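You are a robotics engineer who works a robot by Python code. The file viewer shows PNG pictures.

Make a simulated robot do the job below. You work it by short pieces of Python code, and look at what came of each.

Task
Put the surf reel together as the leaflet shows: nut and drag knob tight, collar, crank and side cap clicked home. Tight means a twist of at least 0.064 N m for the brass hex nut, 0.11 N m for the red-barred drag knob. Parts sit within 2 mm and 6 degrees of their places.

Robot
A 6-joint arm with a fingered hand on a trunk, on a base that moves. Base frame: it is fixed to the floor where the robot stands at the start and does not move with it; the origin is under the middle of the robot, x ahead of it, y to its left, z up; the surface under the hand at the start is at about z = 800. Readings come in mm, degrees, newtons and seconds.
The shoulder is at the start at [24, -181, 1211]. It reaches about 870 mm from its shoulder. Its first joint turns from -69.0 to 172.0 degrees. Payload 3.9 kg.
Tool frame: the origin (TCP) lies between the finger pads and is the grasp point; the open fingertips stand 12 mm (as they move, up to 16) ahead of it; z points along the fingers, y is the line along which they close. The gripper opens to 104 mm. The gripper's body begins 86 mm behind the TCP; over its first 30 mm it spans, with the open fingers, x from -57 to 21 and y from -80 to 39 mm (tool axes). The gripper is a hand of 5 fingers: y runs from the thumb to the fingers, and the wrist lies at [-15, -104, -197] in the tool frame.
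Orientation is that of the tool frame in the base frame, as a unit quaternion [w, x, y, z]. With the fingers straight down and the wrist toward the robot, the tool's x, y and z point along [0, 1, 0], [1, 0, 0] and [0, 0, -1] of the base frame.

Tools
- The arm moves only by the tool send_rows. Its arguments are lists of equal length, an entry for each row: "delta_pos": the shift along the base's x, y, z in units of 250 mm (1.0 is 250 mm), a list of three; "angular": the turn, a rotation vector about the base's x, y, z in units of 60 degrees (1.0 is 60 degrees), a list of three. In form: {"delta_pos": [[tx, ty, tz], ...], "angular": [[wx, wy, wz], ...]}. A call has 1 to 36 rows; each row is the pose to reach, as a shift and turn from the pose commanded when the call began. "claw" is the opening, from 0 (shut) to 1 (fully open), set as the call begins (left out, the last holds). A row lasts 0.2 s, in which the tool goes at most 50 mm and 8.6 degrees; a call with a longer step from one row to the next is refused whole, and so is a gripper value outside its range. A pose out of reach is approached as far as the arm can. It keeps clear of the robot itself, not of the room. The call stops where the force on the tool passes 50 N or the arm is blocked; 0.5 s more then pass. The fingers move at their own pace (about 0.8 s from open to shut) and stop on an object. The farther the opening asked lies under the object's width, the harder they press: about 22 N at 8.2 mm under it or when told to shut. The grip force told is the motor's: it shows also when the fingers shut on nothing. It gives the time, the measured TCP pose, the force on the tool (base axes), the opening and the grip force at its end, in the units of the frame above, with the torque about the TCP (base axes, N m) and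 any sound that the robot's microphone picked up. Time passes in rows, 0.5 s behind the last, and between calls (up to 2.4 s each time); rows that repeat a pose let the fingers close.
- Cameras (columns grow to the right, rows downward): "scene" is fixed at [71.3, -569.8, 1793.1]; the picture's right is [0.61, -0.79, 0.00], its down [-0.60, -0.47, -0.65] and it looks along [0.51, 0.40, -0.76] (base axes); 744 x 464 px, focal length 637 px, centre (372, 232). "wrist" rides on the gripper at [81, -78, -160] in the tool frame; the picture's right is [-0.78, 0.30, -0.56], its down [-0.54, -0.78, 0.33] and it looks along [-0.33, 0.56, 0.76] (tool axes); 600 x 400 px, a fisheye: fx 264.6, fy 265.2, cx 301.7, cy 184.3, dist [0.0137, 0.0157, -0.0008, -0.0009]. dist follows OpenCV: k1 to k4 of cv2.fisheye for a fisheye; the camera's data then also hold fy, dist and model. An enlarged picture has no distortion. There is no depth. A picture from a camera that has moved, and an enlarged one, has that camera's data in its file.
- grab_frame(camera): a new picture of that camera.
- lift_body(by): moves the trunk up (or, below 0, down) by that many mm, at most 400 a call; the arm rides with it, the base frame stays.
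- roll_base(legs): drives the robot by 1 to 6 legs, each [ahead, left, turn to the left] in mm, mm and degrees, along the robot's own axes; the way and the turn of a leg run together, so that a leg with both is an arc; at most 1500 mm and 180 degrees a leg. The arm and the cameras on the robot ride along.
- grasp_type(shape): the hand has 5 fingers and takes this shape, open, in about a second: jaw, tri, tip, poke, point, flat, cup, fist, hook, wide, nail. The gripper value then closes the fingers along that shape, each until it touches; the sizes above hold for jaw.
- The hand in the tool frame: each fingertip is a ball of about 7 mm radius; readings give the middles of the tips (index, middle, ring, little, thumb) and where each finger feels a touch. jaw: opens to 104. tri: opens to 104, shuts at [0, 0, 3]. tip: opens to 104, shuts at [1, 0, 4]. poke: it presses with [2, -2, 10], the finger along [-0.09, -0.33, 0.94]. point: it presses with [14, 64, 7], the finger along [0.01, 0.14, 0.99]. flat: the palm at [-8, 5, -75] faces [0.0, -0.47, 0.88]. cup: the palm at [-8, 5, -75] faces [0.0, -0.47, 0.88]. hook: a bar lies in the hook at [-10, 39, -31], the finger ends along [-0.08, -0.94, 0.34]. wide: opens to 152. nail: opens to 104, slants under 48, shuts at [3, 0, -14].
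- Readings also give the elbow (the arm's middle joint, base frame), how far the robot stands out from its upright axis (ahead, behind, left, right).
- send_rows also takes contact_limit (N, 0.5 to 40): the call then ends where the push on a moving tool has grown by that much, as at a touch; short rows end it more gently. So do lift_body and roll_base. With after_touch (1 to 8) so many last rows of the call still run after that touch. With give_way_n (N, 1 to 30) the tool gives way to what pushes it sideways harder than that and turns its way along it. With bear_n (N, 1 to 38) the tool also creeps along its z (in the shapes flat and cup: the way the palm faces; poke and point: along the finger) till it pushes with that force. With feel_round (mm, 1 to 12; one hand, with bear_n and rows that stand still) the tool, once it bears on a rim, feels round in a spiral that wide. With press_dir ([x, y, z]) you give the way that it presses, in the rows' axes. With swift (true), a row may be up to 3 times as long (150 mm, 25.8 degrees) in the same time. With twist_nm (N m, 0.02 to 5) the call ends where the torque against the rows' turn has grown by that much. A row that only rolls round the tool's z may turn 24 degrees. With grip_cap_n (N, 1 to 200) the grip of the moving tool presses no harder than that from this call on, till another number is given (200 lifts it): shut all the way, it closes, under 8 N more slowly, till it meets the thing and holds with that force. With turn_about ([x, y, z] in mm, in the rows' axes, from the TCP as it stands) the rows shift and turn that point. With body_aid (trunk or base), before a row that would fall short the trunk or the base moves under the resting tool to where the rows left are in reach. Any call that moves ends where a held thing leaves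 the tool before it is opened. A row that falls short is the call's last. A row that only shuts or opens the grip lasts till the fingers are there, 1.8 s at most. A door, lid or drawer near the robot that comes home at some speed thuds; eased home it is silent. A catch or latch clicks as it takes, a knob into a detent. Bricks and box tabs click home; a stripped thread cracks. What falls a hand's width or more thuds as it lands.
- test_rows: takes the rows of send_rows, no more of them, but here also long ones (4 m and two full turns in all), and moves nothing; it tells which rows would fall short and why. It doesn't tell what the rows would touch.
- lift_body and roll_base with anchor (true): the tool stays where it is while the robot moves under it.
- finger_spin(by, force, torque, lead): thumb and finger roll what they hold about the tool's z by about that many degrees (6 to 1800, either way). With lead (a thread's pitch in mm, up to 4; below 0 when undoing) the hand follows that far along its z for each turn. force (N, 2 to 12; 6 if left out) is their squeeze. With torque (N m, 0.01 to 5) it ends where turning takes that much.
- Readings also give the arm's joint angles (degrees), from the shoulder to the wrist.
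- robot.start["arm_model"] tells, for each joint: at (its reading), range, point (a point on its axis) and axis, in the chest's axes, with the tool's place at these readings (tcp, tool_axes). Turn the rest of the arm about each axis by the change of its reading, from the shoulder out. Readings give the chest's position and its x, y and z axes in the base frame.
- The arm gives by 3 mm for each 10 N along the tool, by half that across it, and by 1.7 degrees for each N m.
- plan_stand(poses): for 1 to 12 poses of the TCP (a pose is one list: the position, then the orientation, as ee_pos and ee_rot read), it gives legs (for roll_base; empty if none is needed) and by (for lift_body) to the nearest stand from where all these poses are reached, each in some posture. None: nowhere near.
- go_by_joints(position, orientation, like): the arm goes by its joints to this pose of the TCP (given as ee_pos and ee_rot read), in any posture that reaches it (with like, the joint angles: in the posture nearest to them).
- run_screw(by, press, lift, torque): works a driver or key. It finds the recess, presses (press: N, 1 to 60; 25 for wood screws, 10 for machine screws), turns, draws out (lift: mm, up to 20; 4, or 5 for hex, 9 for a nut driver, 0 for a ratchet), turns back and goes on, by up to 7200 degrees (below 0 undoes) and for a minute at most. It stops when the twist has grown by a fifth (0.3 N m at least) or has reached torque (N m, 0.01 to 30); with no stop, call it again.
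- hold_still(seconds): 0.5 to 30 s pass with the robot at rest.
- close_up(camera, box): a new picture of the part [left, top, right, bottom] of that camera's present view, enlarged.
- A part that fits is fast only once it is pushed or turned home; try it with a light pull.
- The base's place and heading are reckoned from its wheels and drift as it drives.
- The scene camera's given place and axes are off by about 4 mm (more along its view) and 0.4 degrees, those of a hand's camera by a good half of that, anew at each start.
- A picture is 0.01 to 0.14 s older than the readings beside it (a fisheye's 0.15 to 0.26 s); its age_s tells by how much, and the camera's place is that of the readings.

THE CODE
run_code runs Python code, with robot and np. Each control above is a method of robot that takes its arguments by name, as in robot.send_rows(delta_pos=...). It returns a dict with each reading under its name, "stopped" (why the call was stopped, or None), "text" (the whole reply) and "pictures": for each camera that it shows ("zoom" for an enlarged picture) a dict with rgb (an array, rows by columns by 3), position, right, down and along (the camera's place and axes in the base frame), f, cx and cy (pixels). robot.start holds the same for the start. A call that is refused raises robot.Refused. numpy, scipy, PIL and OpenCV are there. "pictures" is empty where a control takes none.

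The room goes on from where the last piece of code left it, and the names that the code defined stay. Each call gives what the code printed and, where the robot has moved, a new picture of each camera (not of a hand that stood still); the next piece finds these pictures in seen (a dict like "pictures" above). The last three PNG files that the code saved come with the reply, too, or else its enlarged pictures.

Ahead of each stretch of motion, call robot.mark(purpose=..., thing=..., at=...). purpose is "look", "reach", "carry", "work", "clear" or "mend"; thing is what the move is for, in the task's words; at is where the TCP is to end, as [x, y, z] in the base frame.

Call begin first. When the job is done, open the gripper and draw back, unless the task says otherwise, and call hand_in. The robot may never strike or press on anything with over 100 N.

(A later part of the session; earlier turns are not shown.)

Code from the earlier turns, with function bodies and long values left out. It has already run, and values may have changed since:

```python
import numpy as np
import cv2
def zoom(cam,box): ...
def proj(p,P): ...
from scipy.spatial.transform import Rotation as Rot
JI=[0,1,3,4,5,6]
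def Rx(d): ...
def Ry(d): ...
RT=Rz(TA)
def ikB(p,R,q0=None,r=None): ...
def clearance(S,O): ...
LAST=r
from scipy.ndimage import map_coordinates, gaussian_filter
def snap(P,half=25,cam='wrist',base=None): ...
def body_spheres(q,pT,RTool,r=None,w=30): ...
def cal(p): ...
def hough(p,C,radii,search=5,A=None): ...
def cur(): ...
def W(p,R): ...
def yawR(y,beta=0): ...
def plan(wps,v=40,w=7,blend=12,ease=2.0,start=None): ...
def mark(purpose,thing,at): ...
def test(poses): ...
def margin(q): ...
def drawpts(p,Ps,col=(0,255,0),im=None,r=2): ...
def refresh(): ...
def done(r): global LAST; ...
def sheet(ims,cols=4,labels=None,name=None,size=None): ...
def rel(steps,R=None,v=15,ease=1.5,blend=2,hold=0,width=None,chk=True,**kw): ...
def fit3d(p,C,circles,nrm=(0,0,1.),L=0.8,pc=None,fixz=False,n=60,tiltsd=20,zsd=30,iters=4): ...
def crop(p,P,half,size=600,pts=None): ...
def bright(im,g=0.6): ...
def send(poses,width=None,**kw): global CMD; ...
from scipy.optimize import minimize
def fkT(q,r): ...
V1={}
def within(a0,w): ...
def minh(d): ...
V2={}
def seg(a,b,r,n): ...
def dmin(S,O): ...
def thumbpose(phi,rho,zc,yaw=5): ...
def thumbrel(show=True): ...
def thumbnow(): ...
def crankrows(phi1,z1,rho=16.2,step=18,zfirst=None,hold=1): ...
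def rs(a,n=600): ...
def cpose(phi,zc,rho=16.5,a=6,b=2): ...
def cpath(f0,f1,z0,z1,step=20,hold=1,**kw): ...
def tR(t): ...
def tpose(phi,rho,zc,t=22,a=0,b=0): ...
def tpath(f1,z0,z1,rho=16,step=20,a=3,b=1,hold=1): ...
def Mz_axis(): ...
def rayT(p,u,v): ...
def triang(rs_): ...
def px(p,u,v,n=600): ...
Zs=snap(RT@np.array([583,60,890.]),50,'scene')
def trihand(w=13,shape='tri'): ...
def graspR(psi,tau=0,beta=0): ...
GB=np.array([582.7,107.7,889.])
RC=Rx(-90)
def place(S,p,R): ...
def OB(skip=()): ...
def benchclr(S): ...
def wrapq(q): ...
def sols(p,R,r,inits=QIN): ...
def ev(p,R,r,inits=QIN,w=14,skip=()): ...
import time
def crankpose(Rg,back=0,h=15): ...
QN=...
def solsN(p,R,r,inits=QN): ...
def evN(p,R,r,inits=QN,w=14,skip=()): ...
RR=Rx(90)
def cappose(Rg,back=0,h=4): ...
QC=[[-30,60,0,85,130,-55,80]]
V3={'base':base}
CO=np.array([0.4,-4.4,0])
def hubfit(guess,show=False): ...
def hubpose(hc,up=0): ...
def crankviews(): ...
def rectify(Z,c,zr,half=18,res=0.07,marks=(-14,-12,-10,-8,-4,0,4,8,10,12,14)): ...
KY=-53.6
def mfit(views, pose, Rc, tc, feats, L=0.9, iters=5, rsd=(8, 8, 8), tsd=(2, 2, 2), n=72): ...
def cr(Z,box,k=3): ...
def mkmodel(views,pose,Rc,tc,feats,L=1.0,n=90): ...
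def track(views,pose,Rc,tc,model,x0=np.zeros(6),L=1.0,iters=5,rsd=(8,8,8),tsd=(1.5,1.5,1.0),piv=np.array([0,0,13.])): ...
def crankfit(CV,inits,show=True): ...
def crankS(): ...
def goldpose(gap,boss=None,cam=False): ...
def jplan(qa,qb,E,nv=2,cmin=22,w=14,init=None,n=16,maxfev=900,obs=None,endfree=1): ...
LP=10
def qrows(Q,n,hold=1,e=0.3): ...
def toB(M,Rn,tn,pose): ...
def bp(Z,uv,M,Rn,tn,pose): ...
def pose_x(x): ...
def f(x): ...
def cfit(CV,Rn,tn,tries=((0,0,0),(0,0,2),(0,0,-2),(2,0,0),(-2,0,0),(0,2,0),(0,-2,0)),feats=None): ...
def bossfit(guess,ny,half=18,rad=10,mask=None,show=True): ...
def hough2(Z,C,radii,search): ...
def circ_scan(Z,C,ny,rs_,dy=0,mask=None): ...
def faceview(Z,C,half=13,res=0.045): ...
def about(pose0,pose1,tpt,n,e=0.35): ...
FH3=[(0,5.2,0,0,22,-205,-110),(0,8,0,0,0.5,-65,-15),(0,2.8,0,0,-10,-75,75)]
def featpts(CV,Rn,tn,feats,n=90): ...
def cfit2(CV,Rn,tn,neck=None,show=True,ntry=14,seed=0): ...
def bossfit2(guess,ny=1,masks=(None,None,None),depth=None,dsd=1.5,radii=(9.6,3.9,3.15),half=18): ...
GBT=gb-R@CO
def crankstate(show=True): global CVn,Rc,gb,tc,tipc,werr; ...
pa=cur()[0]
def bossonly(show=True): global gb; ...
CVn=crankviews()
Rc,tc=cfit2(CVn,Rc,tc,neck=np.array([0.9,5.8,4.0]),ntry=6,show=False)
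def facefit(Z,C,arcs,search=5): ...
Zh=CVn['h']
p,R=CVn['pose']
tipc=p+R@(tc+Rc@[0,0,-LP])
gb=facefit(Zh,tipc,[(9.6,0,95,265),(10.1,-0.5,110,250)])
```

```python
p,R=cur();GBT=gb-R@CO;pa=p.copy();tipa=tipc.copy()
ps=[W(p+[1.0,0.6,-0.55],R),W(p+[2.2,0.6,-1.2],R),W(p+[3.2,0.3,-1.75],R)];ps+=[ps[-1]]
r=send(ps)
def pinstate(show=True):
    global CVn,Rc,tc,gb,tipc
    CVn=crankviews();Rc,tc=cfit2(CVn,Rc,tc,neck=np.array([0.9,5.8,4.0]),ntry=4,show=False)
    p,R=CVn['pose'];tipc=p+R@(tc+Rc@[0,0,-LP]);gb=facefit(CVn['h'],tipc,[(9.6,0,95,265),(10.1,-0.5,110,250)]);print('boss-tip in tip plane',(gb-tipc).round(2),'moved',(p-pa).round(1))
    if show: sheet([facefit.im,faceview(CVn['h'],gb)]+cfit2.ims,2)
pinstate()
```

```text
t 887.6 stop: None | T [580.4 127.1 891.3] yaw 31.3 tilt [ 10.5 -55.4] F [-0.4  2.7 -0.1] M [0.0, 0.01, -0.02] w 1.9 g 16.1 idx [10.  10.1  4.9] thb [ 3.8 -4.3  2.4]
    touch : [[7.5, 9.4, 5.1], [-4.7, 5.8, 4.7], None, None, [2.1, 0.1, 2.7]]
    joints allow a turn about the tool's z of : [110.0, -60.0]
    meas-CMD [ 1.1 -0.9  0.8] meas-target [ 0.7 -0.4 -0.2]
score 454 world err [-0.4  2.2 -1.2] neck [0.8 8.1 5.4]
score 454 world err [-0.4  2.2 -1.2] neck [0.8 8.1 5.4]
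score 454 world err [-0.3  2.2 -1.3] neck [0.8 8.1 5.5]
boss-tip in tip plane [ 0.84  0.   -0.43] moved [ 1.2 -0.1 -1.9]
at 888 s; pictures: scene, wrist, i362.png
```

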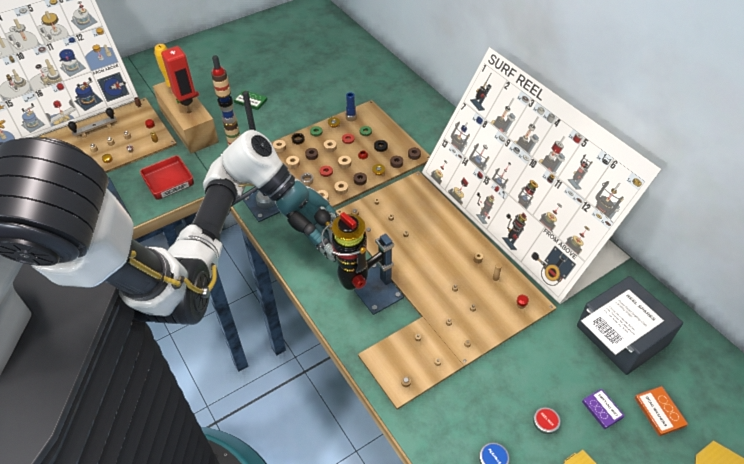

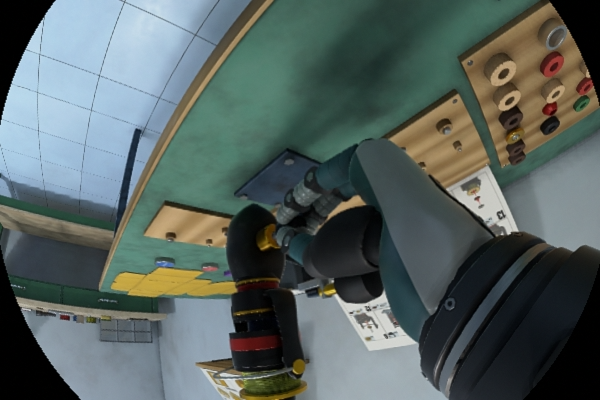

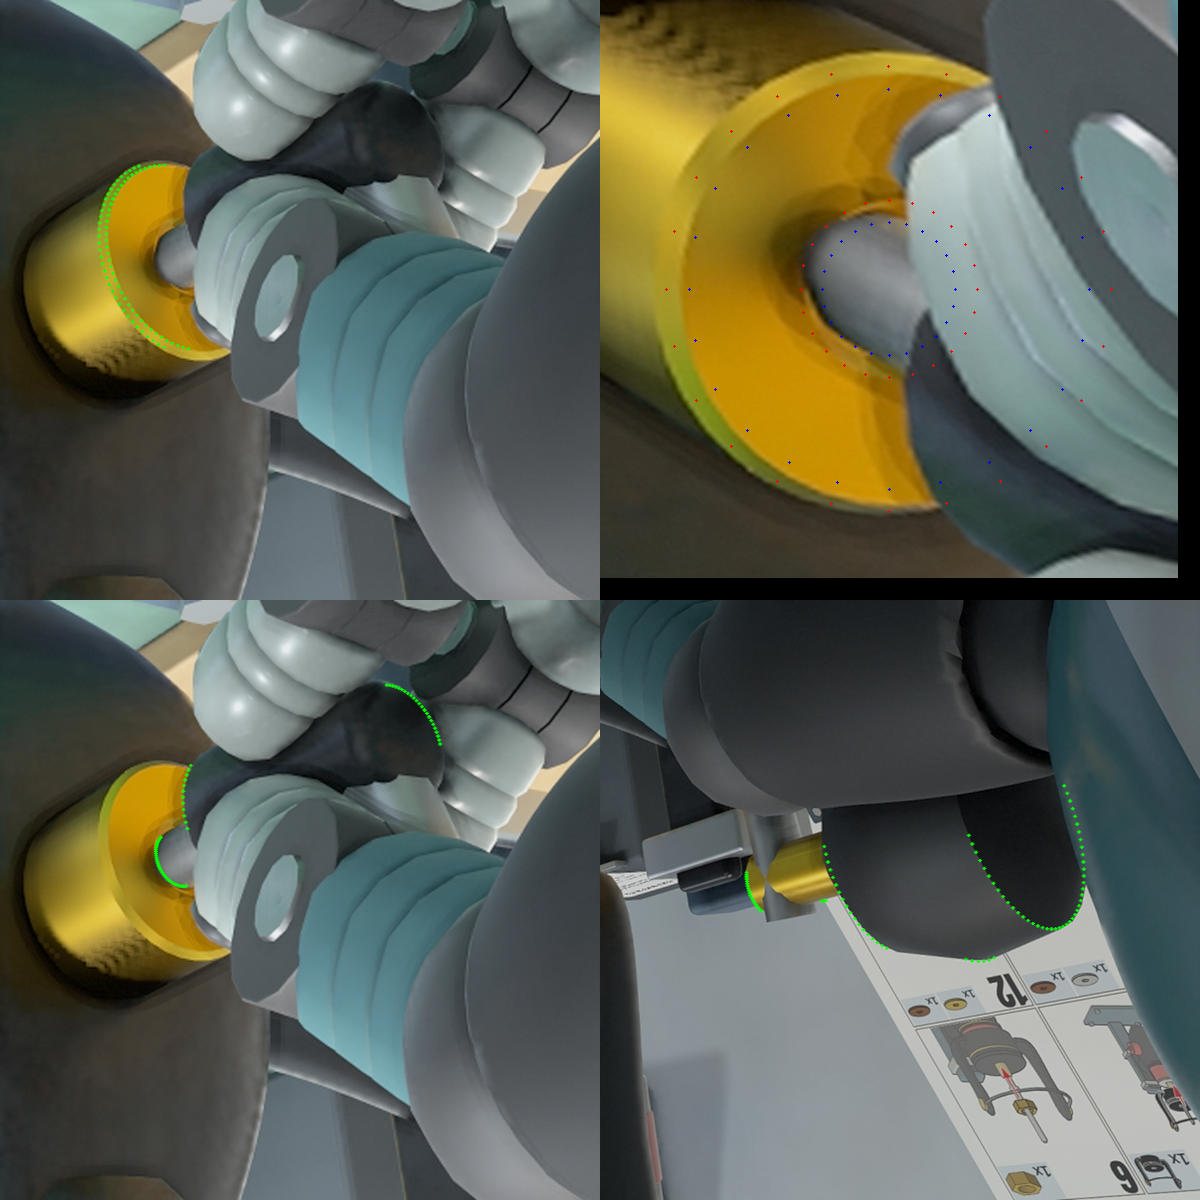

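```python
def bearrows(steps,n,F,dirT,rot=(0,0,0),**kw):
    S=[np.array(s,float) for s in steps];S+=[S[-1]]*(n-len(S));k=len(steps)
    A=[(RT@np.array(rot,float)*min(1,(i+1)/max(k,1))/60).tolist() for i in range(n)]
    return done(robot.send_rows(delta_pos=[(RT@s/250).tolist() for s in S],angular=A,bear_n=F,press_dir=(RT@np.array(dirT,float)).tolist(),**kw))
pa=cur()[0]
r=bearrows([[0.4,0,-0.2],[0.8,0,-0.4],[1.2,0,-0.6]],11,3,[0,-1,0])
print('moved',(cur()[0]-pa).round(1))
CVn=crankviews();sheet([bright(CVn['h']['rgb'],0.7),bright(CVn['k']['rgb'],0.7)],2)
```

```text
t 890.3 stop: None | T [580.4 117.9 890.8] yaw 31.3 tilt [ 10.5 -55.4] F [-1.2  0.5  2. ] M [-0.05, 0.01, 0.02] w 1.3 g 11.9 idx [10.3  8.4  3.6] thb [ 4.3 -3.   0.7]
    mean force : [-0.47, 0.04, -0.07]
    touch : [[6.5, 9.6, 5.2], [-6.2, 7.2, 5.7], None, None, [1.1, 1.9, 2.0]]
    joints allow a turn about the tool's z of : [110.0, -40.0]
moved [ 2.6 -9.1 -0.6]
at 890 s; pictures: scene, wrist, i363.png
```

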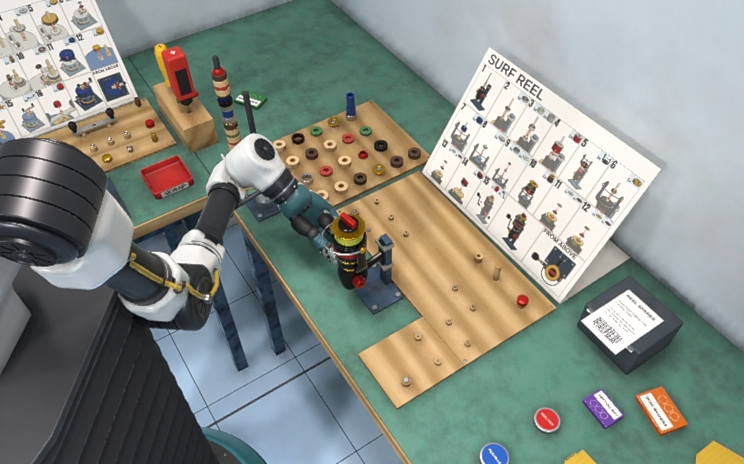

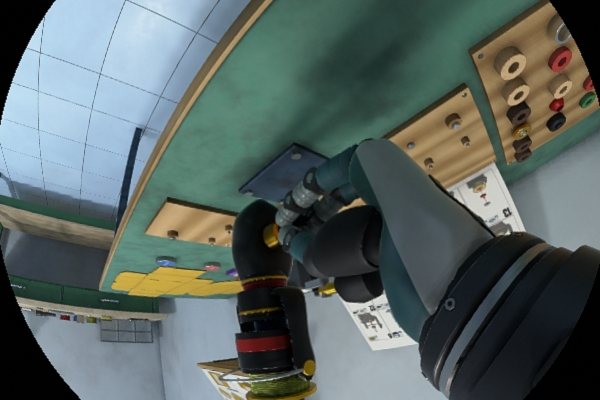

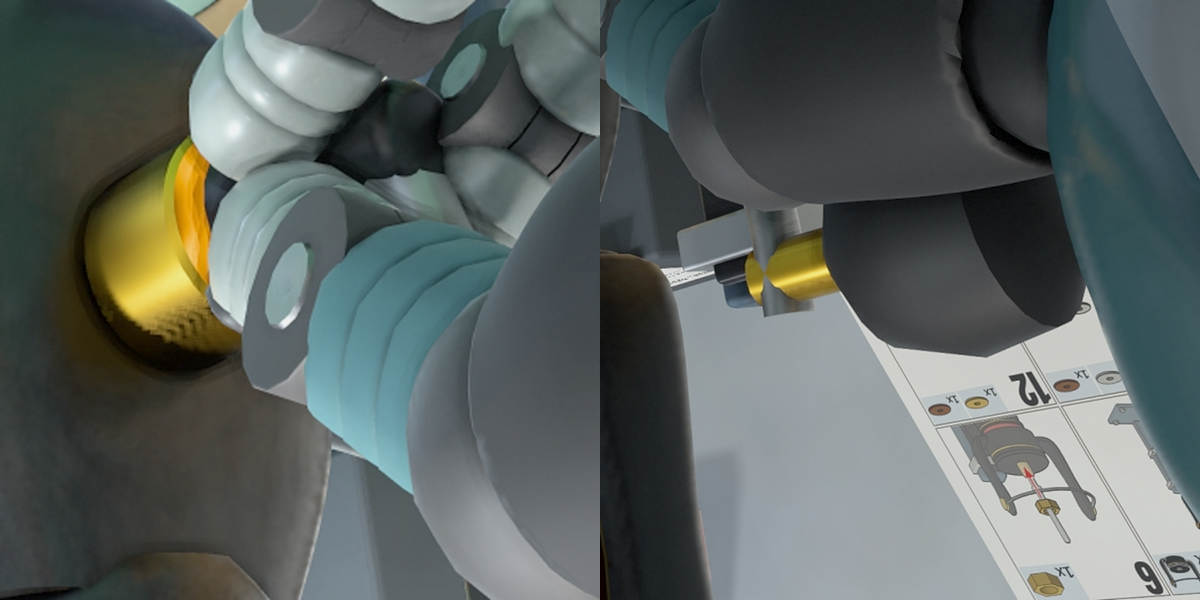

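```python
def axle_scene(show=True,guess=(0,2)):
    Zc=snap(RT@np.array([583,135,942.]),30,'scene');pc=cal(Zc);im=gaussian_filter(Zc['rgb'].astype(float)**0.6*9,(1.3,1.3,0));gx,gy=np.gradient(im,axis=1),np.gradient(im,axis=0)
    th=np.linspace(0,2*np.pi,40,endpoint=False);M=np.c_[3.9*np.cos(th),KY+3.9*np.sin(th),np.full(40,27.)];Tn=np.c_[-np.sin(th),np.cos(th),0*th]
    def pts(x,M): return (M@(Ry(x[0])@RC).T+GB+[0,x[1],0])@RT.T
    def sc(x):
        uv=proj(pc,pts(x,M));t=proj(pc,pts(x,M+0.01*Tn))-uv;t/=np.linalg.norm(t,axis=1)[:,None];c=[uv[:,1]-.5,uv[:,0]-.5]
        return -np.log1p(np.sqrt(sum((map_coordinates(gx[...,j],c,order=1)*t[:,1]-map_coordinates(gy[...,j],c,order=1)*t[:,0])**2 for j in range(3)))).sum()
    x=min(([a,b] for a in np.arange(-10,10.1,0.25)+guess[0] for b in np.arange(-5,5.1,0.25)+guess[1]),key=sc);print('arm angle %.1f gap %.1f'%tuple(x),'score %.0f'%-sc(x))
    axle_scene.im=bright(drawpts(Zc,pts(x,M[::2]),r=1),0.7);axle_scene.Z=Zc
    if show: sheet([axle_scene.im],1)
    return x
x=axle_scene(False)
FH3s=FH3;FH3=[(0,5.2,0,0,22,-205,-130)]
Rc5,tc5=cfit2(CVn,Rc,tc,neck=np.array([0.5,6.8,3.5]),ntry=6,show=False);FH3=FH3s
sheet([axle_scene.im]+cfit2.ims,3)
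```

```text
arm angle -4.0 gap 6.8 score 98
score 292 world err [ 0.2  0.4 -1.5] neck [0.6 9.1 4.3]
score 291 world err [ 0.2  1.1 -1.6] neck [1.1 8.9 4.3]
score 290 world err [ 0.1  0.1 -1.7] neck [0.1 9.2 4.8]
at 890 s; pictures: i364.png
```

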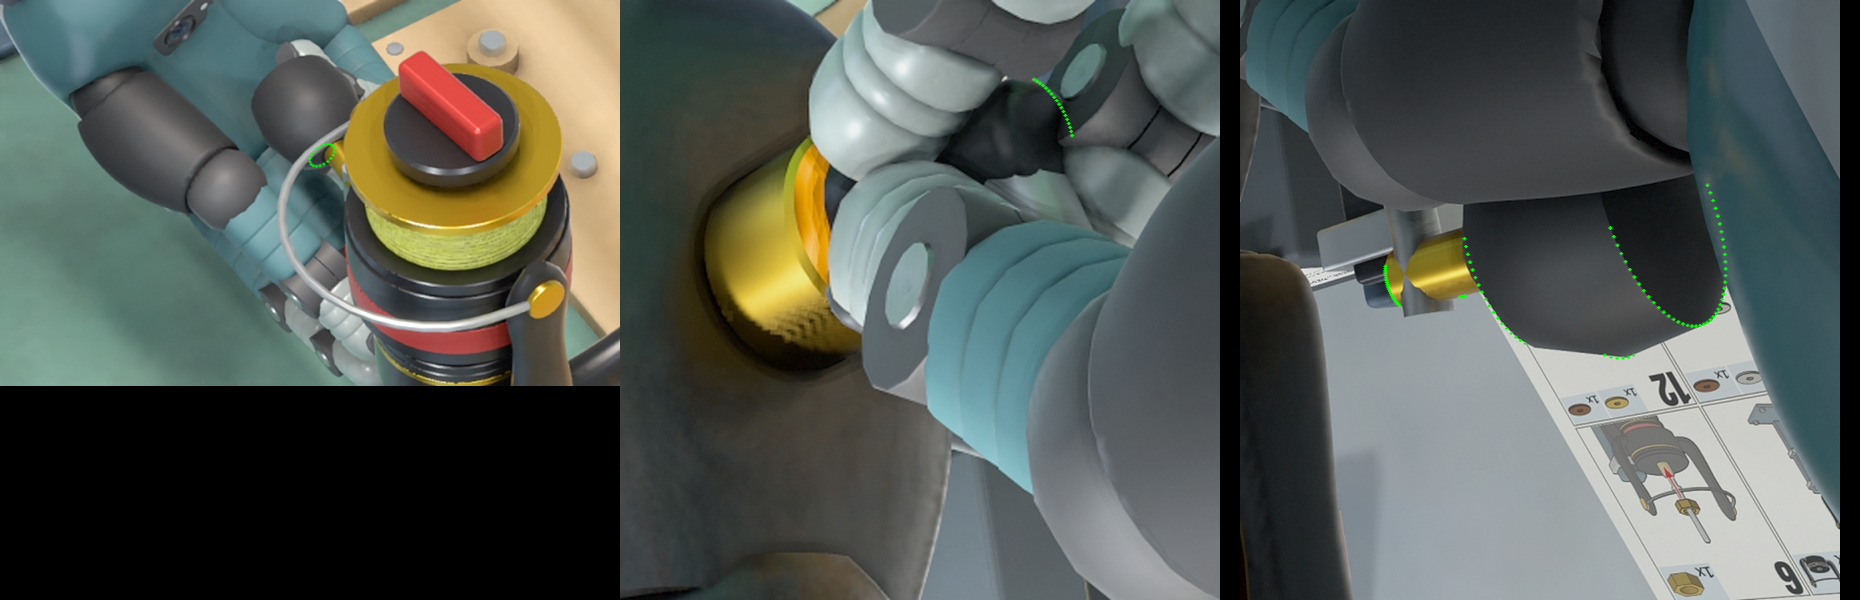

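```python
pa=cur()[0]
r=bearrows([[0,0,0]],7,9,[0,-1,0])
print('moved',(cur()[0]-pa).round(1));print(r['text'][-600:])
CVn=crankviews();sheet([bright(CVn['h']['rgb'],0.7),bright(CVn['k']['rgb'],0.7)],2)
```

```text
t 891.9 stop: None | T [578.8 113.2 890.9] yaw 31.8 tilt [ 10.5 -55.3] F [-5.7  8.9  2.2] M [0.02, 0.09, 0.1] w 1.9 g 15.9 idx [10.3  8.4  3.6] thb [ 4.3 -3.   0.7]
    mean force : [-2.71, 7.91, 2.39]
    touch : [[6.3, 8.9, 5.1], [-6.9, 6.5, 6.7], None, None, [2.3, 2.0, 1.8]]
    joints allow a turn about the tool's z of : [110.0, -40.0]
    heard : snap
moved [-0.3 -4.4 -1.6]
.9
shape: tri
fingertips: [[10.3, 8.4, 3.6], [-9.8, 0.7, 0.8], [-25.1, -3.1, -65.4], [-36.1, -4.4, -71.6], [4.3, -3.0, 0.7]]
touch: [[6.3, 8.9, 5.1], [-6.9, 6.5, 6.7], -, -, [2.3, 2.0, 1.8]]
joint angles: [13.6, 2.8, 0.0, 71.6, -42.0, -100.7, -37.6]
elbow: [294.9, -24.5, 1038.3]
joints allow a turn about the tool's z of: [110.0, -40.0]
trunk travel left (down, up): [-457.0, 0.0]
robot x, y, heading: [89.1, 75.1, 33.1]
stands out: [465.0, 307.0, 284.0, 419.0]
chest position: [67.7, 60.5, 1352.8]
chest axes: [[0.8406, 0.5416, -0.0011], [-0.5416, 0.8406, 0.0003], [0.001, 0.0004, 1.0]]
heard: snap
at 892 s; pictures: scene, wrist, i365.png
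```

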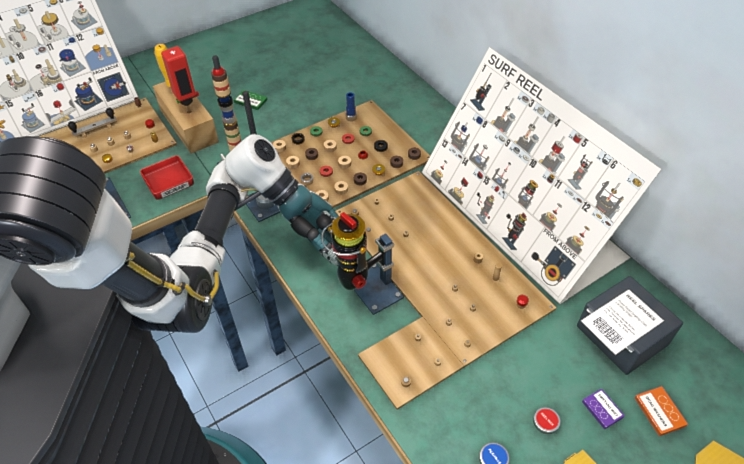

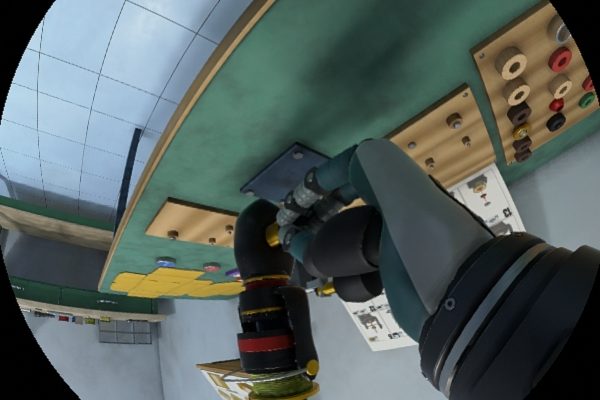

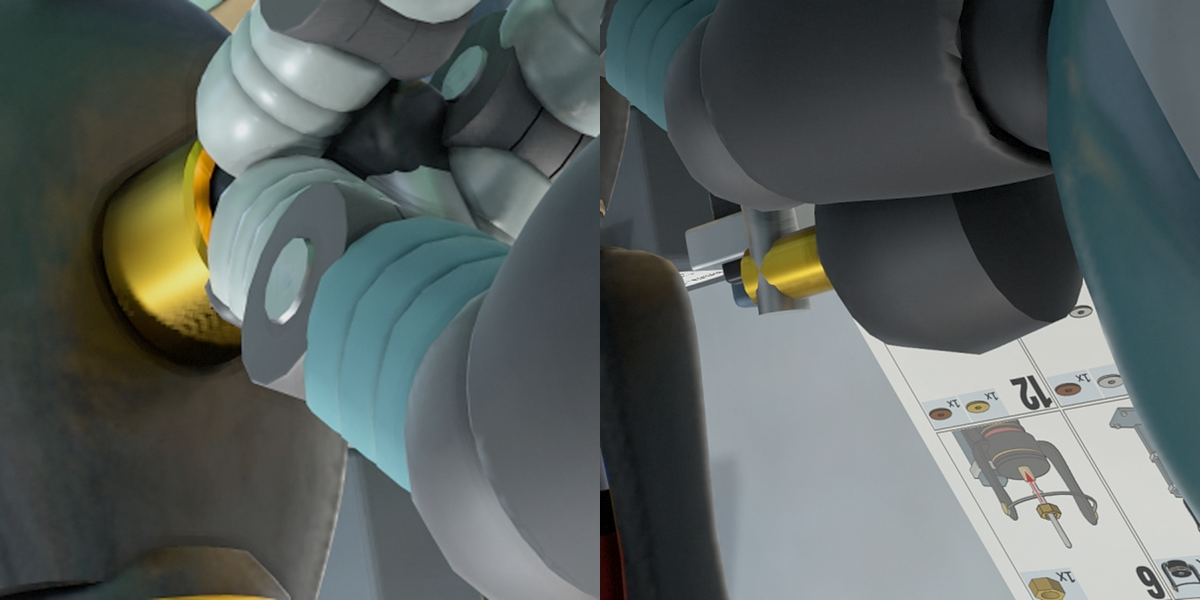

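```python
pa=cur()[0];Zb=CVn['h']
r=bearrows([[0,0,0]],7,4,[0,1,0])
print('moved',(cur()[0]-pa).round(1))
CVn=crankviews();sheet([bright(Zb['rgb'],0.7),bright(CVn['h']['rgb'],0.7),bright(CVn['k']['rgb'],0.7)],3)
```

```text
t 893.5 stop: None | T [578.8 113.9 890.7] yaw 31.0 tilt [ 10.4 -55.4] F [-3.8 -5.   2.2] M [-0.01, 0.08, 0.03] w 1.2 g 15.8 idx [10.3  8.4  3.6] thb [ 4.3 -3.   0.7]
    mean force : [-5.94, -1.87, 2.92]
    touch : [[6.2, 9.2, 3.9], [-7.7, 5.8, 6.0], None, None, [2.2, 1.7, 1.4]]
    joints allow a turn about the tool's z of : [110.0, -40.0]
moved [ 0.4 -0.8 -0.2]
at 894 s; pictures: scene, wrist, i366.png
```

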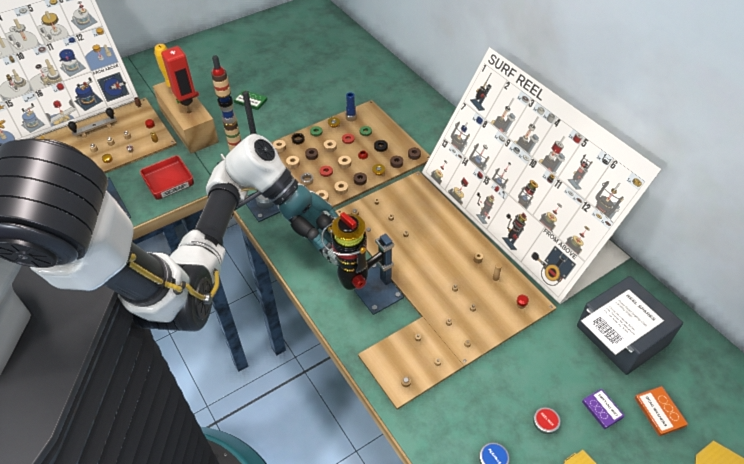

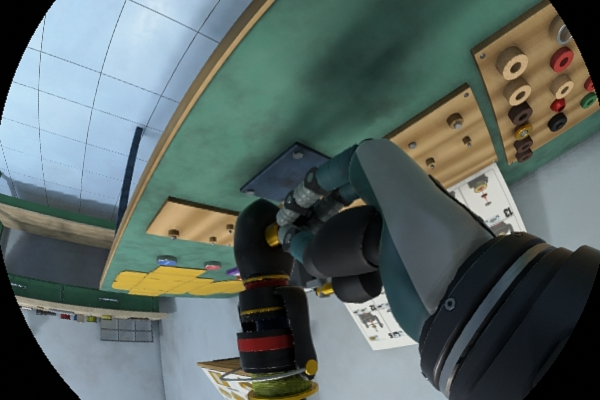

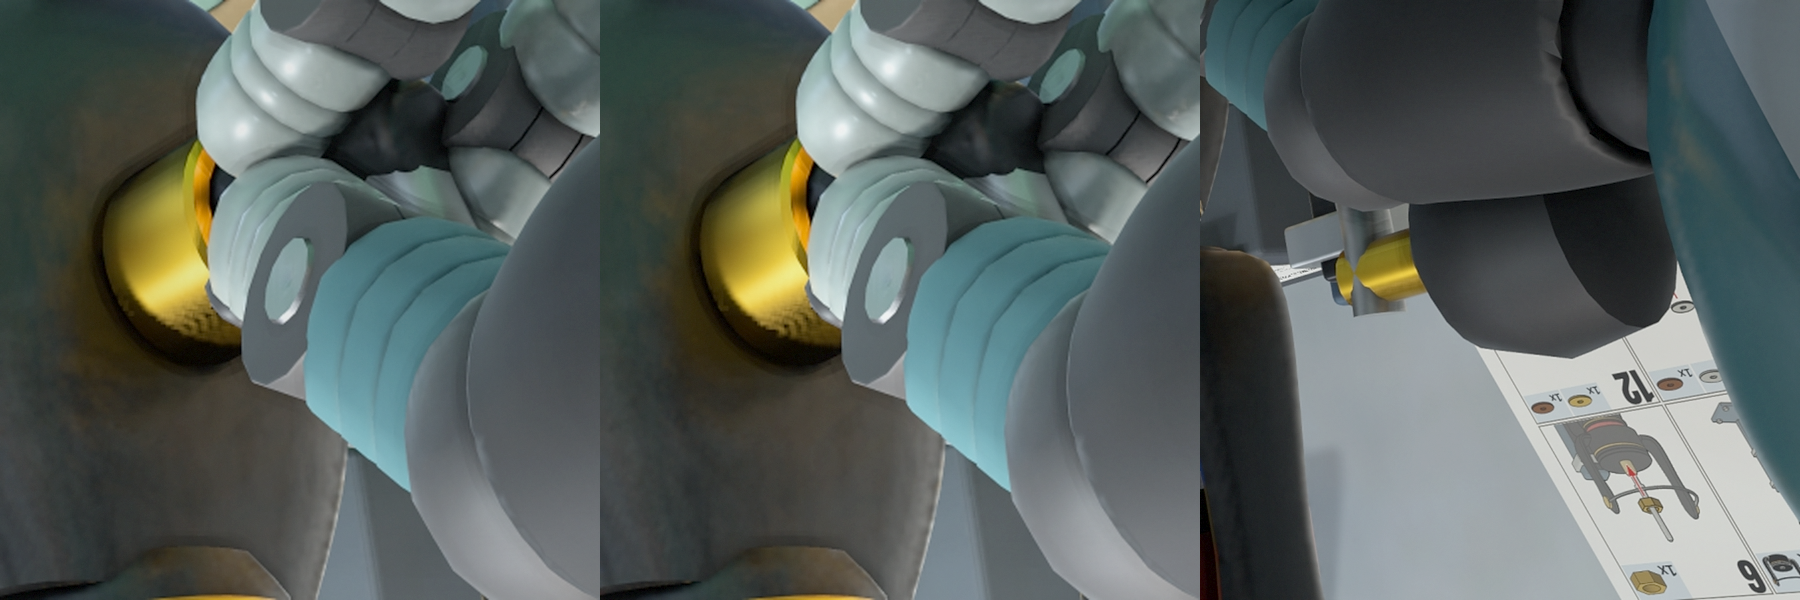

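```python
FH3=[(0,5.2,0,0,22,-205,-130)]
Rc6,tc6=cfit2(CVn,Rc5,tc5,neck=np.array([0.5,7.8,3.5]),ntry=6,show=False);FH3=FH3s
p,R=cur();org=p+R@(tc6-CO);print('shoulder at',org.round(1))
CRW=place(np.vstack([seg((0,-4,18.5),(0,-29,26.5),4.8,9),seg((0,-29,26.5),(0,-58,30.5),4.5,8),seg((0,KY,34),(0,KY,42),4.2,3),[[0,KY,52,13],[0,KY,56.5,14.4],[0,KY-5,62,9],[0,KY+5,62,9],[5,KY,62,9],[-5,KY,62,9],[0,0,17,6.3],[0,0,11,6.3],[0,0,3,8],[0,0,-6,10]]]),org,RC)
def finehand(w):
    return np.vstack([trihand(w),seg((0,-w*0.15-40,-52),(-3,-45,-85),15,4),[[-15,-15,-95,24],[-35,-10,-95,22],[-20,15,-85,20]]])
for w in (30,40,50):
    for nm,dv,rv in (('axial',(0,1,0),(0,0,0)),('-X',(-0.25,1,0),(0,0,0)),('roll',(0,1,0),(0,-0.35,0)),('down',(-0.1,1,-0.25),(0,0,0))):
        print(w,nm,[float(dmin(place(finehand(w),p+np.array(dv)*s,Rot.from_rotvec(np.radians(np.array(rv)*s)).as_matrix()@R),CRW)[0]) for s in (0,6,12,18,26,36,46)])
for s in (20,30,40,50):
    print(s,[ (a,round(evN(p+[0,s,0],Rx(a)@R,LAST,QN[1:2])[1])) for a in (0,8,16)],round(evN(p+[-10,s,0],R,LAST,QN[1:2])[1]),round(evN(p+[0,s,0],Ry(-10)@R,LAST,QN[1:2])[1]))
```

```text
score 314 world err [-0.1 -0.8 -0.2] neck [0.6 9.3 4.5]
score 314 world err [-0.1 -0.5 -0.2] neck [0.9 9.2 4.4]
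score 313 world err [-0.2 -1.3 -0.2] neck [0.1 9.3 4.7]
shoulder at [582.1 100.8 882.3]
30 axial [-1.7, -0.5, 0.9, -0.6, -0.4, -1.4, 0.3]
30 -X [-1.7, -1.1, 1.6, 3.9, 5.8, 6.8, 10.3]
30 roll [-1.7, -1.2, 1.4, 1.5, 4.0, 6.8, 9.9]
30 down [-1.7, 0.5, 1.7, 1.3, 4.5, 6.7, 10.5]
40 axial [-1.7, -0.5, 2.5, 1.9, 0.5, -1.2, -0.3]
40 -X [-1.7, -1.1, 1.6, 5.7, 6.9, 7.5, 10.2]
40 roll [-1.7, -1.2, 1.4, 4.2, 6.0, 7.8, 9.5]
40 down [-1.7, 0.5, 4.2, 3.3, 4.6, 5.7, 9.1]
50 axial [-1.7, -0.5, 2.5, 3.8, 2.0, 0.1, -0.3]
50 -X [-1.7, -1.1, 1.6, 5.7, 8.4, 9.0, 10.1]
50 roll [-1.7, -1.2, 1.4, 5.3, 8.4, 9.5, 9.4]
50 down [-1.7, 0.5, 4.4, 5.6, 5.2, 5.6, 8.4]
20 [(0, 42), (8, 39), (16, 34)] 47 45
30 [(0, 34), (8, 48), (16, 43)] 39 45
40 [(0, 25), (8, 42), (16, 53)] 31 37
50 [(0, 16), (8, 34), (16, 51)] 22 30
at 894 s; pictures: none, as the robot has not moved
```

```python
p,R=cur();A_=W(p+np.array([-0.22,1,-0.14])*28,Rot.from_rotvec(np.radians([2,-3,0])).as_matrix()@R)
ps=[W(p+[-0.5,0,0.3],R)]+plan([A_],v=7,w=3,ease=1.5);ps+=[ps[-1]]
print(test(ps),[float(dmin(place(finehand(40),*x),CRW)[0]) for x in ps])
mark('clear','crank',A_[0])
r=send(ps,40)
base=refresh();Zv=zoom('wrist',[235,195,375,335]);Zc=snap(RT@np.array([580,140,925.]),50,'scene')
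sheet([bright(Zv['rgb'],0.7),bright(Zc['rgb'],0.7)],2)
```

```text
every row is in reach [-2.2, -1.7, -0.2, 3.2, 6.7, 8.9, 9.4, 9.4]
t 897.4 stop: None | T [573.9 147.1 887.4] yaw 31.4 tilt [ 11. -55.] F [-0.6 -0.1  0.2] M [0.01, 0.0, 0.03] w 40.4 g 0.1 idx [ 9.7 26.6  4.1] thb [  0.3 -27.7   2.6]
    joints allow a turn about the tool's z of : [100.0, -70.0]
    meas-CMD [ 0.8 -8.9  0.8] meas-target [ 1.8  3.1 -0.2]
at 897 s; pictures: scene, wrist, i367.png
```

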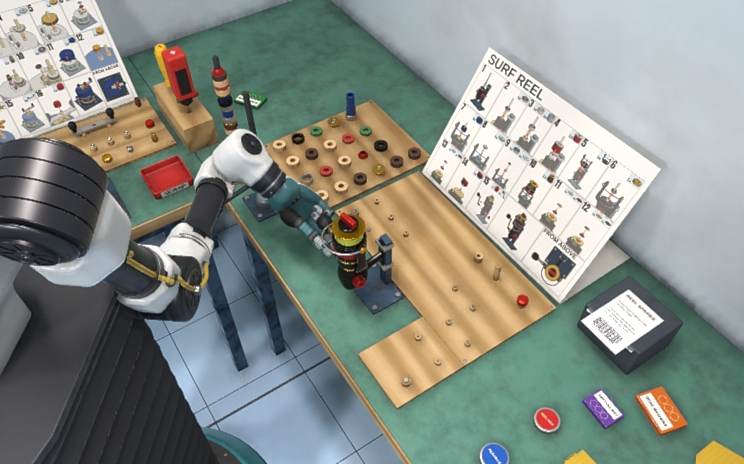

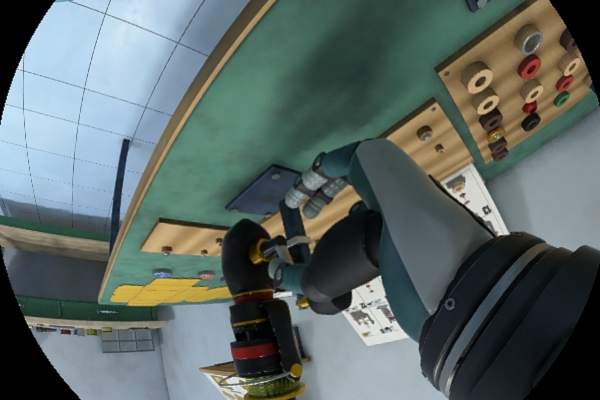

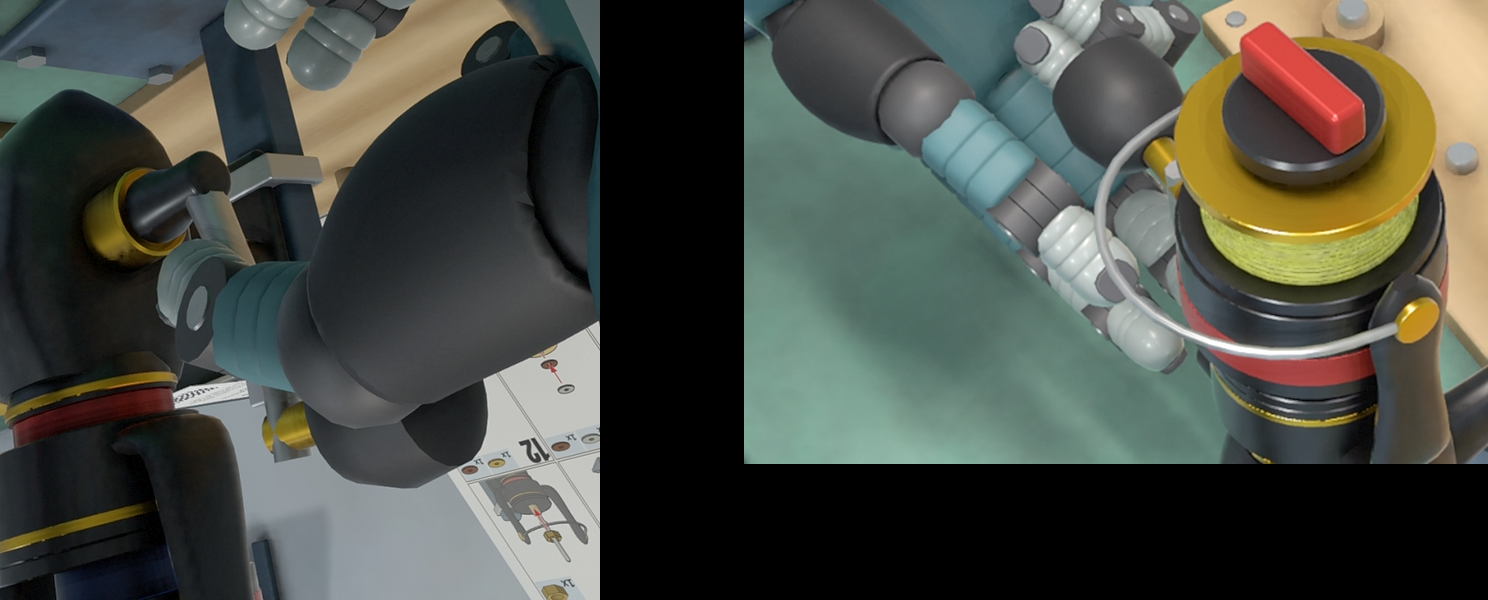

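```python
ims=[];CAPS={}
for nm,Z,g in (('v1',V1['cap'],(832,-104)),('c2',V2['cap2'],(831,-105)),('now',V3['cap2'],(828,-112))):
    cp=RT.T@np.array(cal(Z)['position']);ca=np.degrees(np.arctan2(cp[1]-g[1],cp[0]-g[0]))
    C0=hough(cal(Z),RT@np.r_[g,807.5],[8.7],7) 
    best_=None
    for dx in (-3,0,3):
      for dy in (-3,0,3):
        c1,n1,i1,o1=fit3d(Z,RT@np.array([g[0]+dx,g[1]+dy,807.5]),[(8.7,0,within(ca,70))],fixz=True,tiltsd=0.3,L=1.6,n=80)
        if abs(fit3d.scale-1)<0.04 and (best_ is None or i1>best_[0]): best_=(i1,c1,o1,fit3d.scale)
    c=RT.T@best_[1];CAPS[nm]=c;print(nm,c.round(2),best_[0],best_[3])
    ims.append(rectify(Z,c,(795,850),half=16,res=0.065,marks=(-11,-10,-8,-6,0,6,8,10,11)))
sheet(ims,3)
```

```text
v1 [ 832.64 -107.04  807.5 ] 1.0 1.0142063578091123
elev 35.1
c2 [ 830.81 -108.17  807.5 ] 1.0 1.0125754407911935
elev 33.0
now [ 828.7  -113.06  807.5 ] 0.8709677419354839 0.9668823844763482
elev 53.7
at 897 s; pictures: i368.png
```

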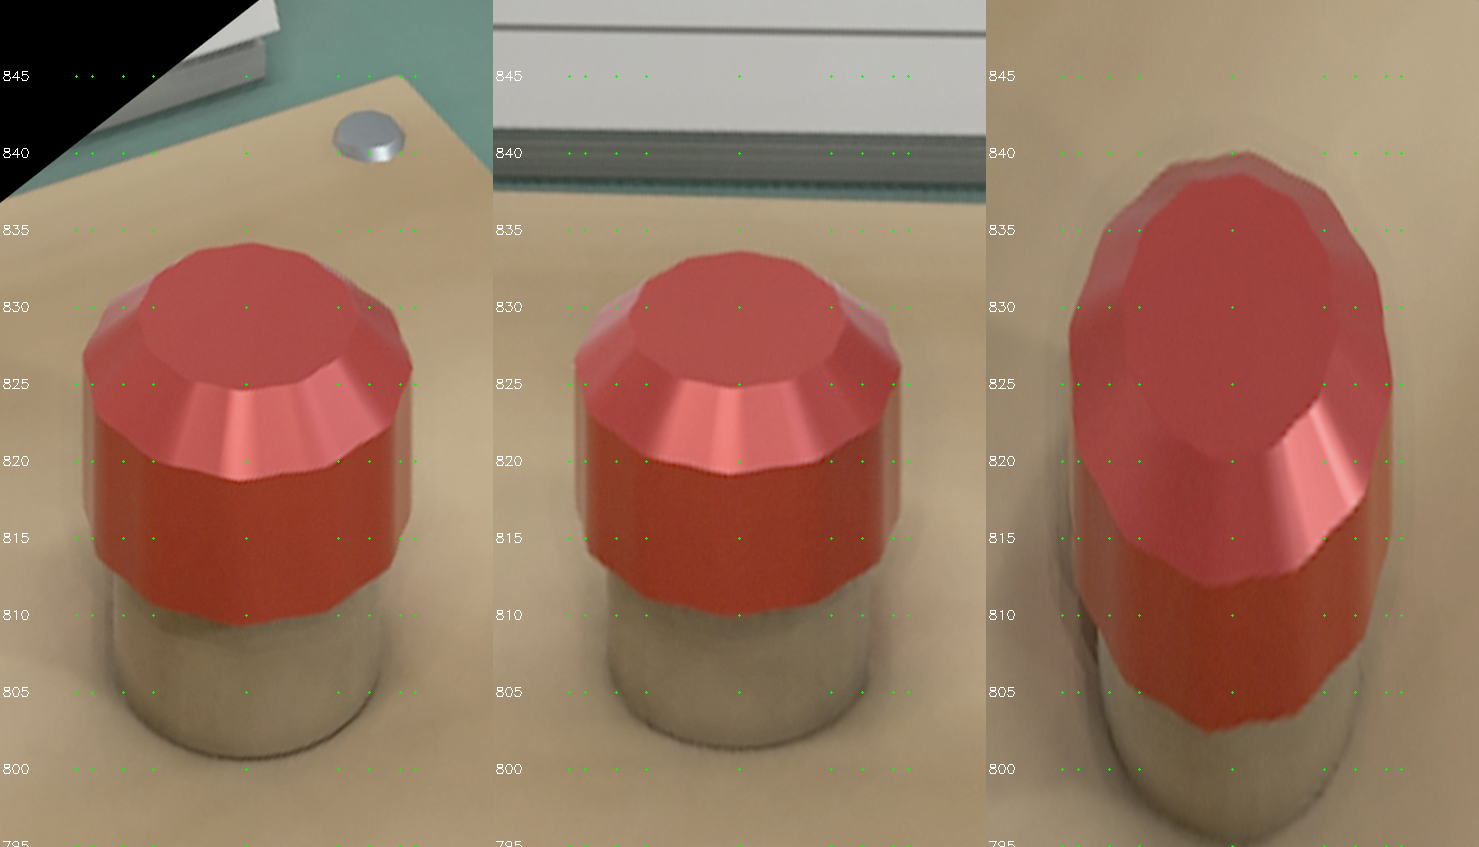

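```python
capc=np.array([828.7,-113,822.]);RBK=np.array([582.1,100.8-66.9,882.3+2])
SC=RT.T@np.array(cal(Zs)['position'])
def occl(S,P):
    d=SC-P;L=np.linalg.norm(d);d/=L;v=S[:,:3]-P;s=np.clip(v@d,0,L);D=np.linalg.norm(v-s[:,None]*d,axis=1)-S[:,3];return round(D.min()),int(D.argmin())
def capins(psi,gap=0,beta=-2,boss=None):
    Rg=graspR(psi,0,beta);b=RBK if boss is None else boss
    return W(b+RR@(np.array([0,0,4.8+gap])-Rg@[-0.6,1.2,3.4]),RR@Rg)
for psi in (-30,-15,0,15,30):
    a=evN(capc+[3,2,3],graspR(psi,0,-2),LAST,QN[:1],w=40);print('pick',psi,'m %.0f c %.0f'%a[:2],a[2],a[3].round())
for psi in (-150,-135,-120,-105,-90,-75,-60,-45,-30):
    for gap in (0,20):
        pp,RR_=capins(psi,gap)
        for q in solsN(pp,RR_,LAST,QC+[[-40,70,0,80,-170,-50,40],[-50,70,0,80,-150,-45,0]])[:1]:
            S=body_spheres(q,pp,RR_,w=18);print('ins',psi,gap,'m %.0f c %.0f'%(margin(q),min(clearance(S,OB())[0],benchclr(S))),q.round(),'occl arm',occl(S[24:],RBK),'hand',occl(place(finehand(16),pp,RR_),RBK))
```

```text
pick -30 m 39 c 35 ('leaf', 27) [ 10.  44.   0.  41.   8. -44.  71.]
pick -15 m 44 c 32 ('leaf', 27) [  4.  47.   0.  46.  18. -36.  56.]
pick 0 m 45 c 32 ('leaf', 27) [  2.  50.   0.  47.  35. -29.  32.]
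pick 15 m 40 c 36 ('leaf', 27) [  5.  53.   0.  42.  64. -28.  -6.]
pick 30 m -99 c -99 None [0. 0. 0. 0. 0. 0. 0.]
ins -150 0 m 13 c 23 [  -3.   53.    0.   42.  127. -102.  120.] occl arm (-14, 9) hand (8, 21)
ins -150 20 m 9 c 23 [  -1.   54.    0.   36.  125. -106.  117.] occl arm (-18, 9) hand (16, 21)
ins -135 0 m 28 c 41 [-18.  59.   0.  59. 136. -84. 110.] occl arm (-4, 9) hand (7, 0)
ins -135 20 m 28 c 42 [-19.  60.   0.  56. 136. -86. 108.] occl arm (-6, 9) hand (16, 0)
ins -120 0 m 20 c 37 [-30.  65.   0.  70. 144. -66.  97.] occl arm (-11, 9) hand (5, 0)
ins -120 20 m 18 c 37 [-32.  66.   0.  67. 146. -68.  94.] occl arm (-12, 9) hand (13, 0)
ins -105 0 m 9 c 35 [-40.  71.   0.  77. 155. -50.  80.] occl arm (-25, 9) hand (2, 0)
ins -105 20 m 6 c 35 [-42.  71.   0.  74. 158. -52.  76.] occl arm (-26, 9) hand (10, 0)
ins -90 0 m -5 c 34 [-47.  73.   0.  81. 169. -38.  57.] occl arm (-34, 9) hand (-1, 0)
ins -90 20 m -9 c 35 [-49.  74.   0.  78. 173. -41.  53.] occl arm (-35, 9) hand (8, 0)
ins -75 0 m -11 c 30 [ -50.   72.    0.   82. -175.  -31.   30.] occl arm (-27, 9) hand (-5, 1)
ins -75 20 m -8 c 30 [ -52.   73.    0.   79. -172.  -35.   27.] occl arm (-28, 9) hand (6, 0)
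ins -60 0 m 3 c 23 [ -50.   68.    0.   80. -161.  -30.    2.] occl arm (-3, 9) hand (-5, 1)
ins -60 20 m 5 c 23 [ -52.   68.    0.   78. -159.  -34.    1.] occl arm (-4, 9) hand (6, 0)
ins -45 0 m 12 c 18 [ -48.   62.    0.   77. -152.  -33.  -22.] occl arm (16, 0) hand (-1, 0)
ins -45 20 m 12 c 18 [ -50.   62.    0.   75. -152.  -37.  -21.] occl arm (28, 9) hand (8, 0)
ins -30 0 m 15 c 15 [ -44.   55.    0.   73. -149.  -39.  -40.] occl arm (21, 0) hand (2, 0)
ins -30 20 m 15 c 15 [ -45.   56.    0.   70. -149.  -43.  -39.] occl arm (36, 0) hand (10, 0)
at 897 s; pictures: none, as the robot has not moved
```

```python
from scipy.interpolate import CubicSpline
def jplan2(qa,qb,E,obs,nv=3,cmin=16,ramp=2.0,w=40,init=None,n=26,maxfev=1400,cend=None,mmin=6,rodmin=26):
    O=np.vstack([v for k,v in obs.items()]);ex=np.concatenate([np.full(len(v),rodmin-cmin if k.startswith('rod') else 0) for k,v in obs.items()]);O=O.copy();O[:,3]+=ex
    qa=np.array(qa,float);qb=np.array(qb,float)
    def curve(v,n):
        K=np.array([qa+(qb-qa)*i/(nv+1) for i in range(nv+2)]);K[1:-1,JI]+=v.reshape(nv,6);t=np.linspace(0,1,n)
        return CubicSpline(np.linspace(0,1,nv+2),K,bc_type='natural')(0.5*t+0.5*(1-np.cos(np.pi*t))/2)
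    def cl(q):
        p,R=fkT(q,LAST);S=np.vstack([body_spheres(q,p,R,w=w),place(E,p,R)])
        return p,R,min((np.linalg.norm(S[:,None,:3]-O[None,:,:3],axis=2)-S[:,None,3]-O[None,:,3]).min(),benchclr(S))
    c0=cl(qa)[2];c1=cl(qb)[2]
    def cost(v,det=False):
        Q=curve(v,n);J=0;pen=0;cs=[];ms=[]
        for k,q in enumerate(Q):
            p,R,c=cl(q);m=margin(q);cs.append(c);ms.append(m)
            if k: J+=np.linalg.norm(p-pp)+1.5*np.degrees(Rot.from_matrix(R@R1.T).magnitude())+0.5*np.linalg.norm(q-Q[k-1])
            pp=p;R1=R
            pen+=6*max(0,min(cmin,c0+ramp*k,c1+ramp*(n-1-k))-c)+20*max(0,mmin-m)+10*max(0,22-abs(q[5]))
        return (round(J),round(pen),np.round(cs),np.round(ms)) if det else J+pen
    v=np.zeros(nv*6) if init is None else np.array(init,float).ravel()
    sim=np.vstack([v]+[v+np.eye(len(v))[i]*(4 if i%6<3 else 10) for i in range(len(v))])
    v=minimize(cost,v,method='Nelder-Mead',options=dict(initial_simplex=sim,maxfev=maxfev,xatol=0.5,fatol=1,adaptive=True)).x
    print(v.reshape(nv,6).round(1).tolist(),cost(v,True));jplan2.v=v
    return curve(v,200)
OBS=OB();OBS['holder']=np.array(seg((832,-41,810),(832,-41,844),6,7)+[[832,13,815,10],[832,-111,820,13]]);OBS['crank']=CRW
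RG2=graspR(-20,0,-2);hov=W([832,-114,850],RG2)
qa=np.array(LAST['joint angles']);qa=ikB(RT@cur()[0],RT@cur()[1],qa)[0];qb=solsN(*hov,LAST,QN[:1])[0];print(qa.round(),qb.round())
# first guess from Cartesian via points
vias=[(np.array([590,185,925.]),Rx(28)@cur()[1]),(np.array([700,120,960.]),Rx(20)@yawR(15)@Rx(0)),(np.array([800,-30,915.]),yawR(-8))]
vias[1]=(vias[1][0],Rx(-25)@yawR(20));init=[]
for i,(pp,RR_) in enumerate(vias):
    ql=qa+(qb-qa)*(i+1)/4;q,e=ikB(RT@pp,RT@RR_,ql);print(q.round(),round(e,1));init.append((q-ql)[JI])
t0=time.time();Q=jplan2(qa,qb,finehand(40),OBS,init=init,maxfev=1100);print(time.time()-t0)
for q in Q[::16].tolist()+[Q[-1]]: pp,RR_=fkT(np.array(q),LAST);print(pp.round(),RR_[:,2].round(2),np.round(q))
```

```text
[ 16.  -0.   0.  68. -46. -98. -33.] [  0.  50.   0.  53.  18. -43.  65.]
[ 13.   4.   0.  93. -24. -99. -32.] 0.0
[  9.  30.   0.  97.  -3. -91.  23.] 0.0
[-12.  59.   0.  81.  25. -54.  68.] 0.0
[[5.5, -7.6, 20.3, 8.8, -15.9, 2.4], [5.9, 6.2, 28.8, 28.8, -19.3, 1.2], [-16.7, 19.0, 32.6, 25.2, -2.0, 7.3]] (811, 2, array([ 7.,  9., 11., 15., 18., 20., 22., 21., 19., 16., 16., 27., 45.,
       31., 17., 19., 21., 16., 22., 33., 34., 29., 36., 30., 24., 16.]), array([ 9.,  9.,  9.,  9.,  9., 10., 11., 13., 15., 16., 17., 19., 23.,
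       28., 34., 41., 47., 53., 53., 53., 54., 53., 52., 51., 50., 48.]))
41.57663822174072
[574. 147. 887.] [ 0.19 -0.96 -0.21] [ 16.  -0.   0.  68. -46. -98. -33.]
[570. 159. 888.] [ 0.12 -0.94 -0.32] [ 16.  -0.   0.  71. -42. -99. -27.]
[567. 177. 891.] [ 0.04 -0.88 -0.47] [  17.   -0.    0.   76.  -36. -100.  -20.]
[571. 196. 896.] [-0.04 -0.78 -0.63] [  17.    2.    0.   81.  -28. -100.  -12.]
[591. 209. 905.] [-0.12 -0.64 -0.76] [  18.    6.    0.   85.  -17. -100.   -3.]
[633. 204. 918.] [-0.17 -0.48 -0.86] [ 19.  15.   0.  87.  -2. -98.   5.]
[681. 167. 927.] [-0.2  -0.34 -0.92] [ 16.  28.   0.  89.  12. -92.  15.]
[716. 102. 923.] [-0.16 -0.25 -0.95] [  5.  41.   0.  91.  22. -81.  27.]
[737.  45. 914.] [-0.1  -0.2  -0.98] [ -7.  52.   0.  92.  27. -67.  40.]
[763.   1. 905.] [-0.05 -0.14 -0.99] [-13.  57.   0.  87.  27. -57.  50.]
[798. -41. 895.] [-0.01 -0.08 -1.  ] [-12.  56.   0.  78.  25. -50.  57.]
[822. -80. 879.] [ 0.02 -0.04 -1.  ] [ -7.  54.   0.  66.  22. -46.  61.]
[ 831. -106.  858.] [ 0.03 -0.02 -1.  ] [ -2.  51.   0.  57.  19. -44.  64.]
[ 832. -114.  850.] [ 0.03 -0.01 -1.  ] [  0.  50.   0.  53.  18. -43.  65.]
at 897 s; pictures: none, as the robot has not moved
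```

```python
ps=qrows(Q,26,e=0.28);t=test(ps);print(t)
q=qa;out=[]
for pp,RR_ in ps:
    q,e=ikB(RT@pp,RT@RR_,q);S=np.vstack([body_spheres(q,pp,RR_,w=40),place(finehand(40),pp,RR_)]);c=clearance(S,OBS);out.append((round(c[0]),c[1],c[2]))
print(out);print(max(np.linalg.norm(b[0]-a[0]) for a,b in zip(ps[:-1],ps[1:])))
```

```text
every row is in reach
[(8, 'crank', 55), (9, 'crank', 55), (11, 'crank', 55), (15, 'crank', 55), (18, 'crank', 55), (21, 'crank', 52), (22, 'crank', 52), (19, 'crank', 55), (16, 'crank', 55), (16, 'crank', 55), (27, 'crank', 55), (45, 'crank', 55), (33, 'post', 51), (18, 'post', 52), (18, 'post', 55), (22, 'knob', 47), (17, 'knob', 47), (25, 'knob', 47), (38, 'knob', 47), (30, 'holder', 60), (31, 'holder', 60), (36, 'holder', 72), (28, 'holder', 72), (23, 'holder', 72), (18, 'holder', 51), (16, 'holder', 51), (16, 'holder', 51)]
34.37180765735995
at 897 s; pictures: scene, wrist
```

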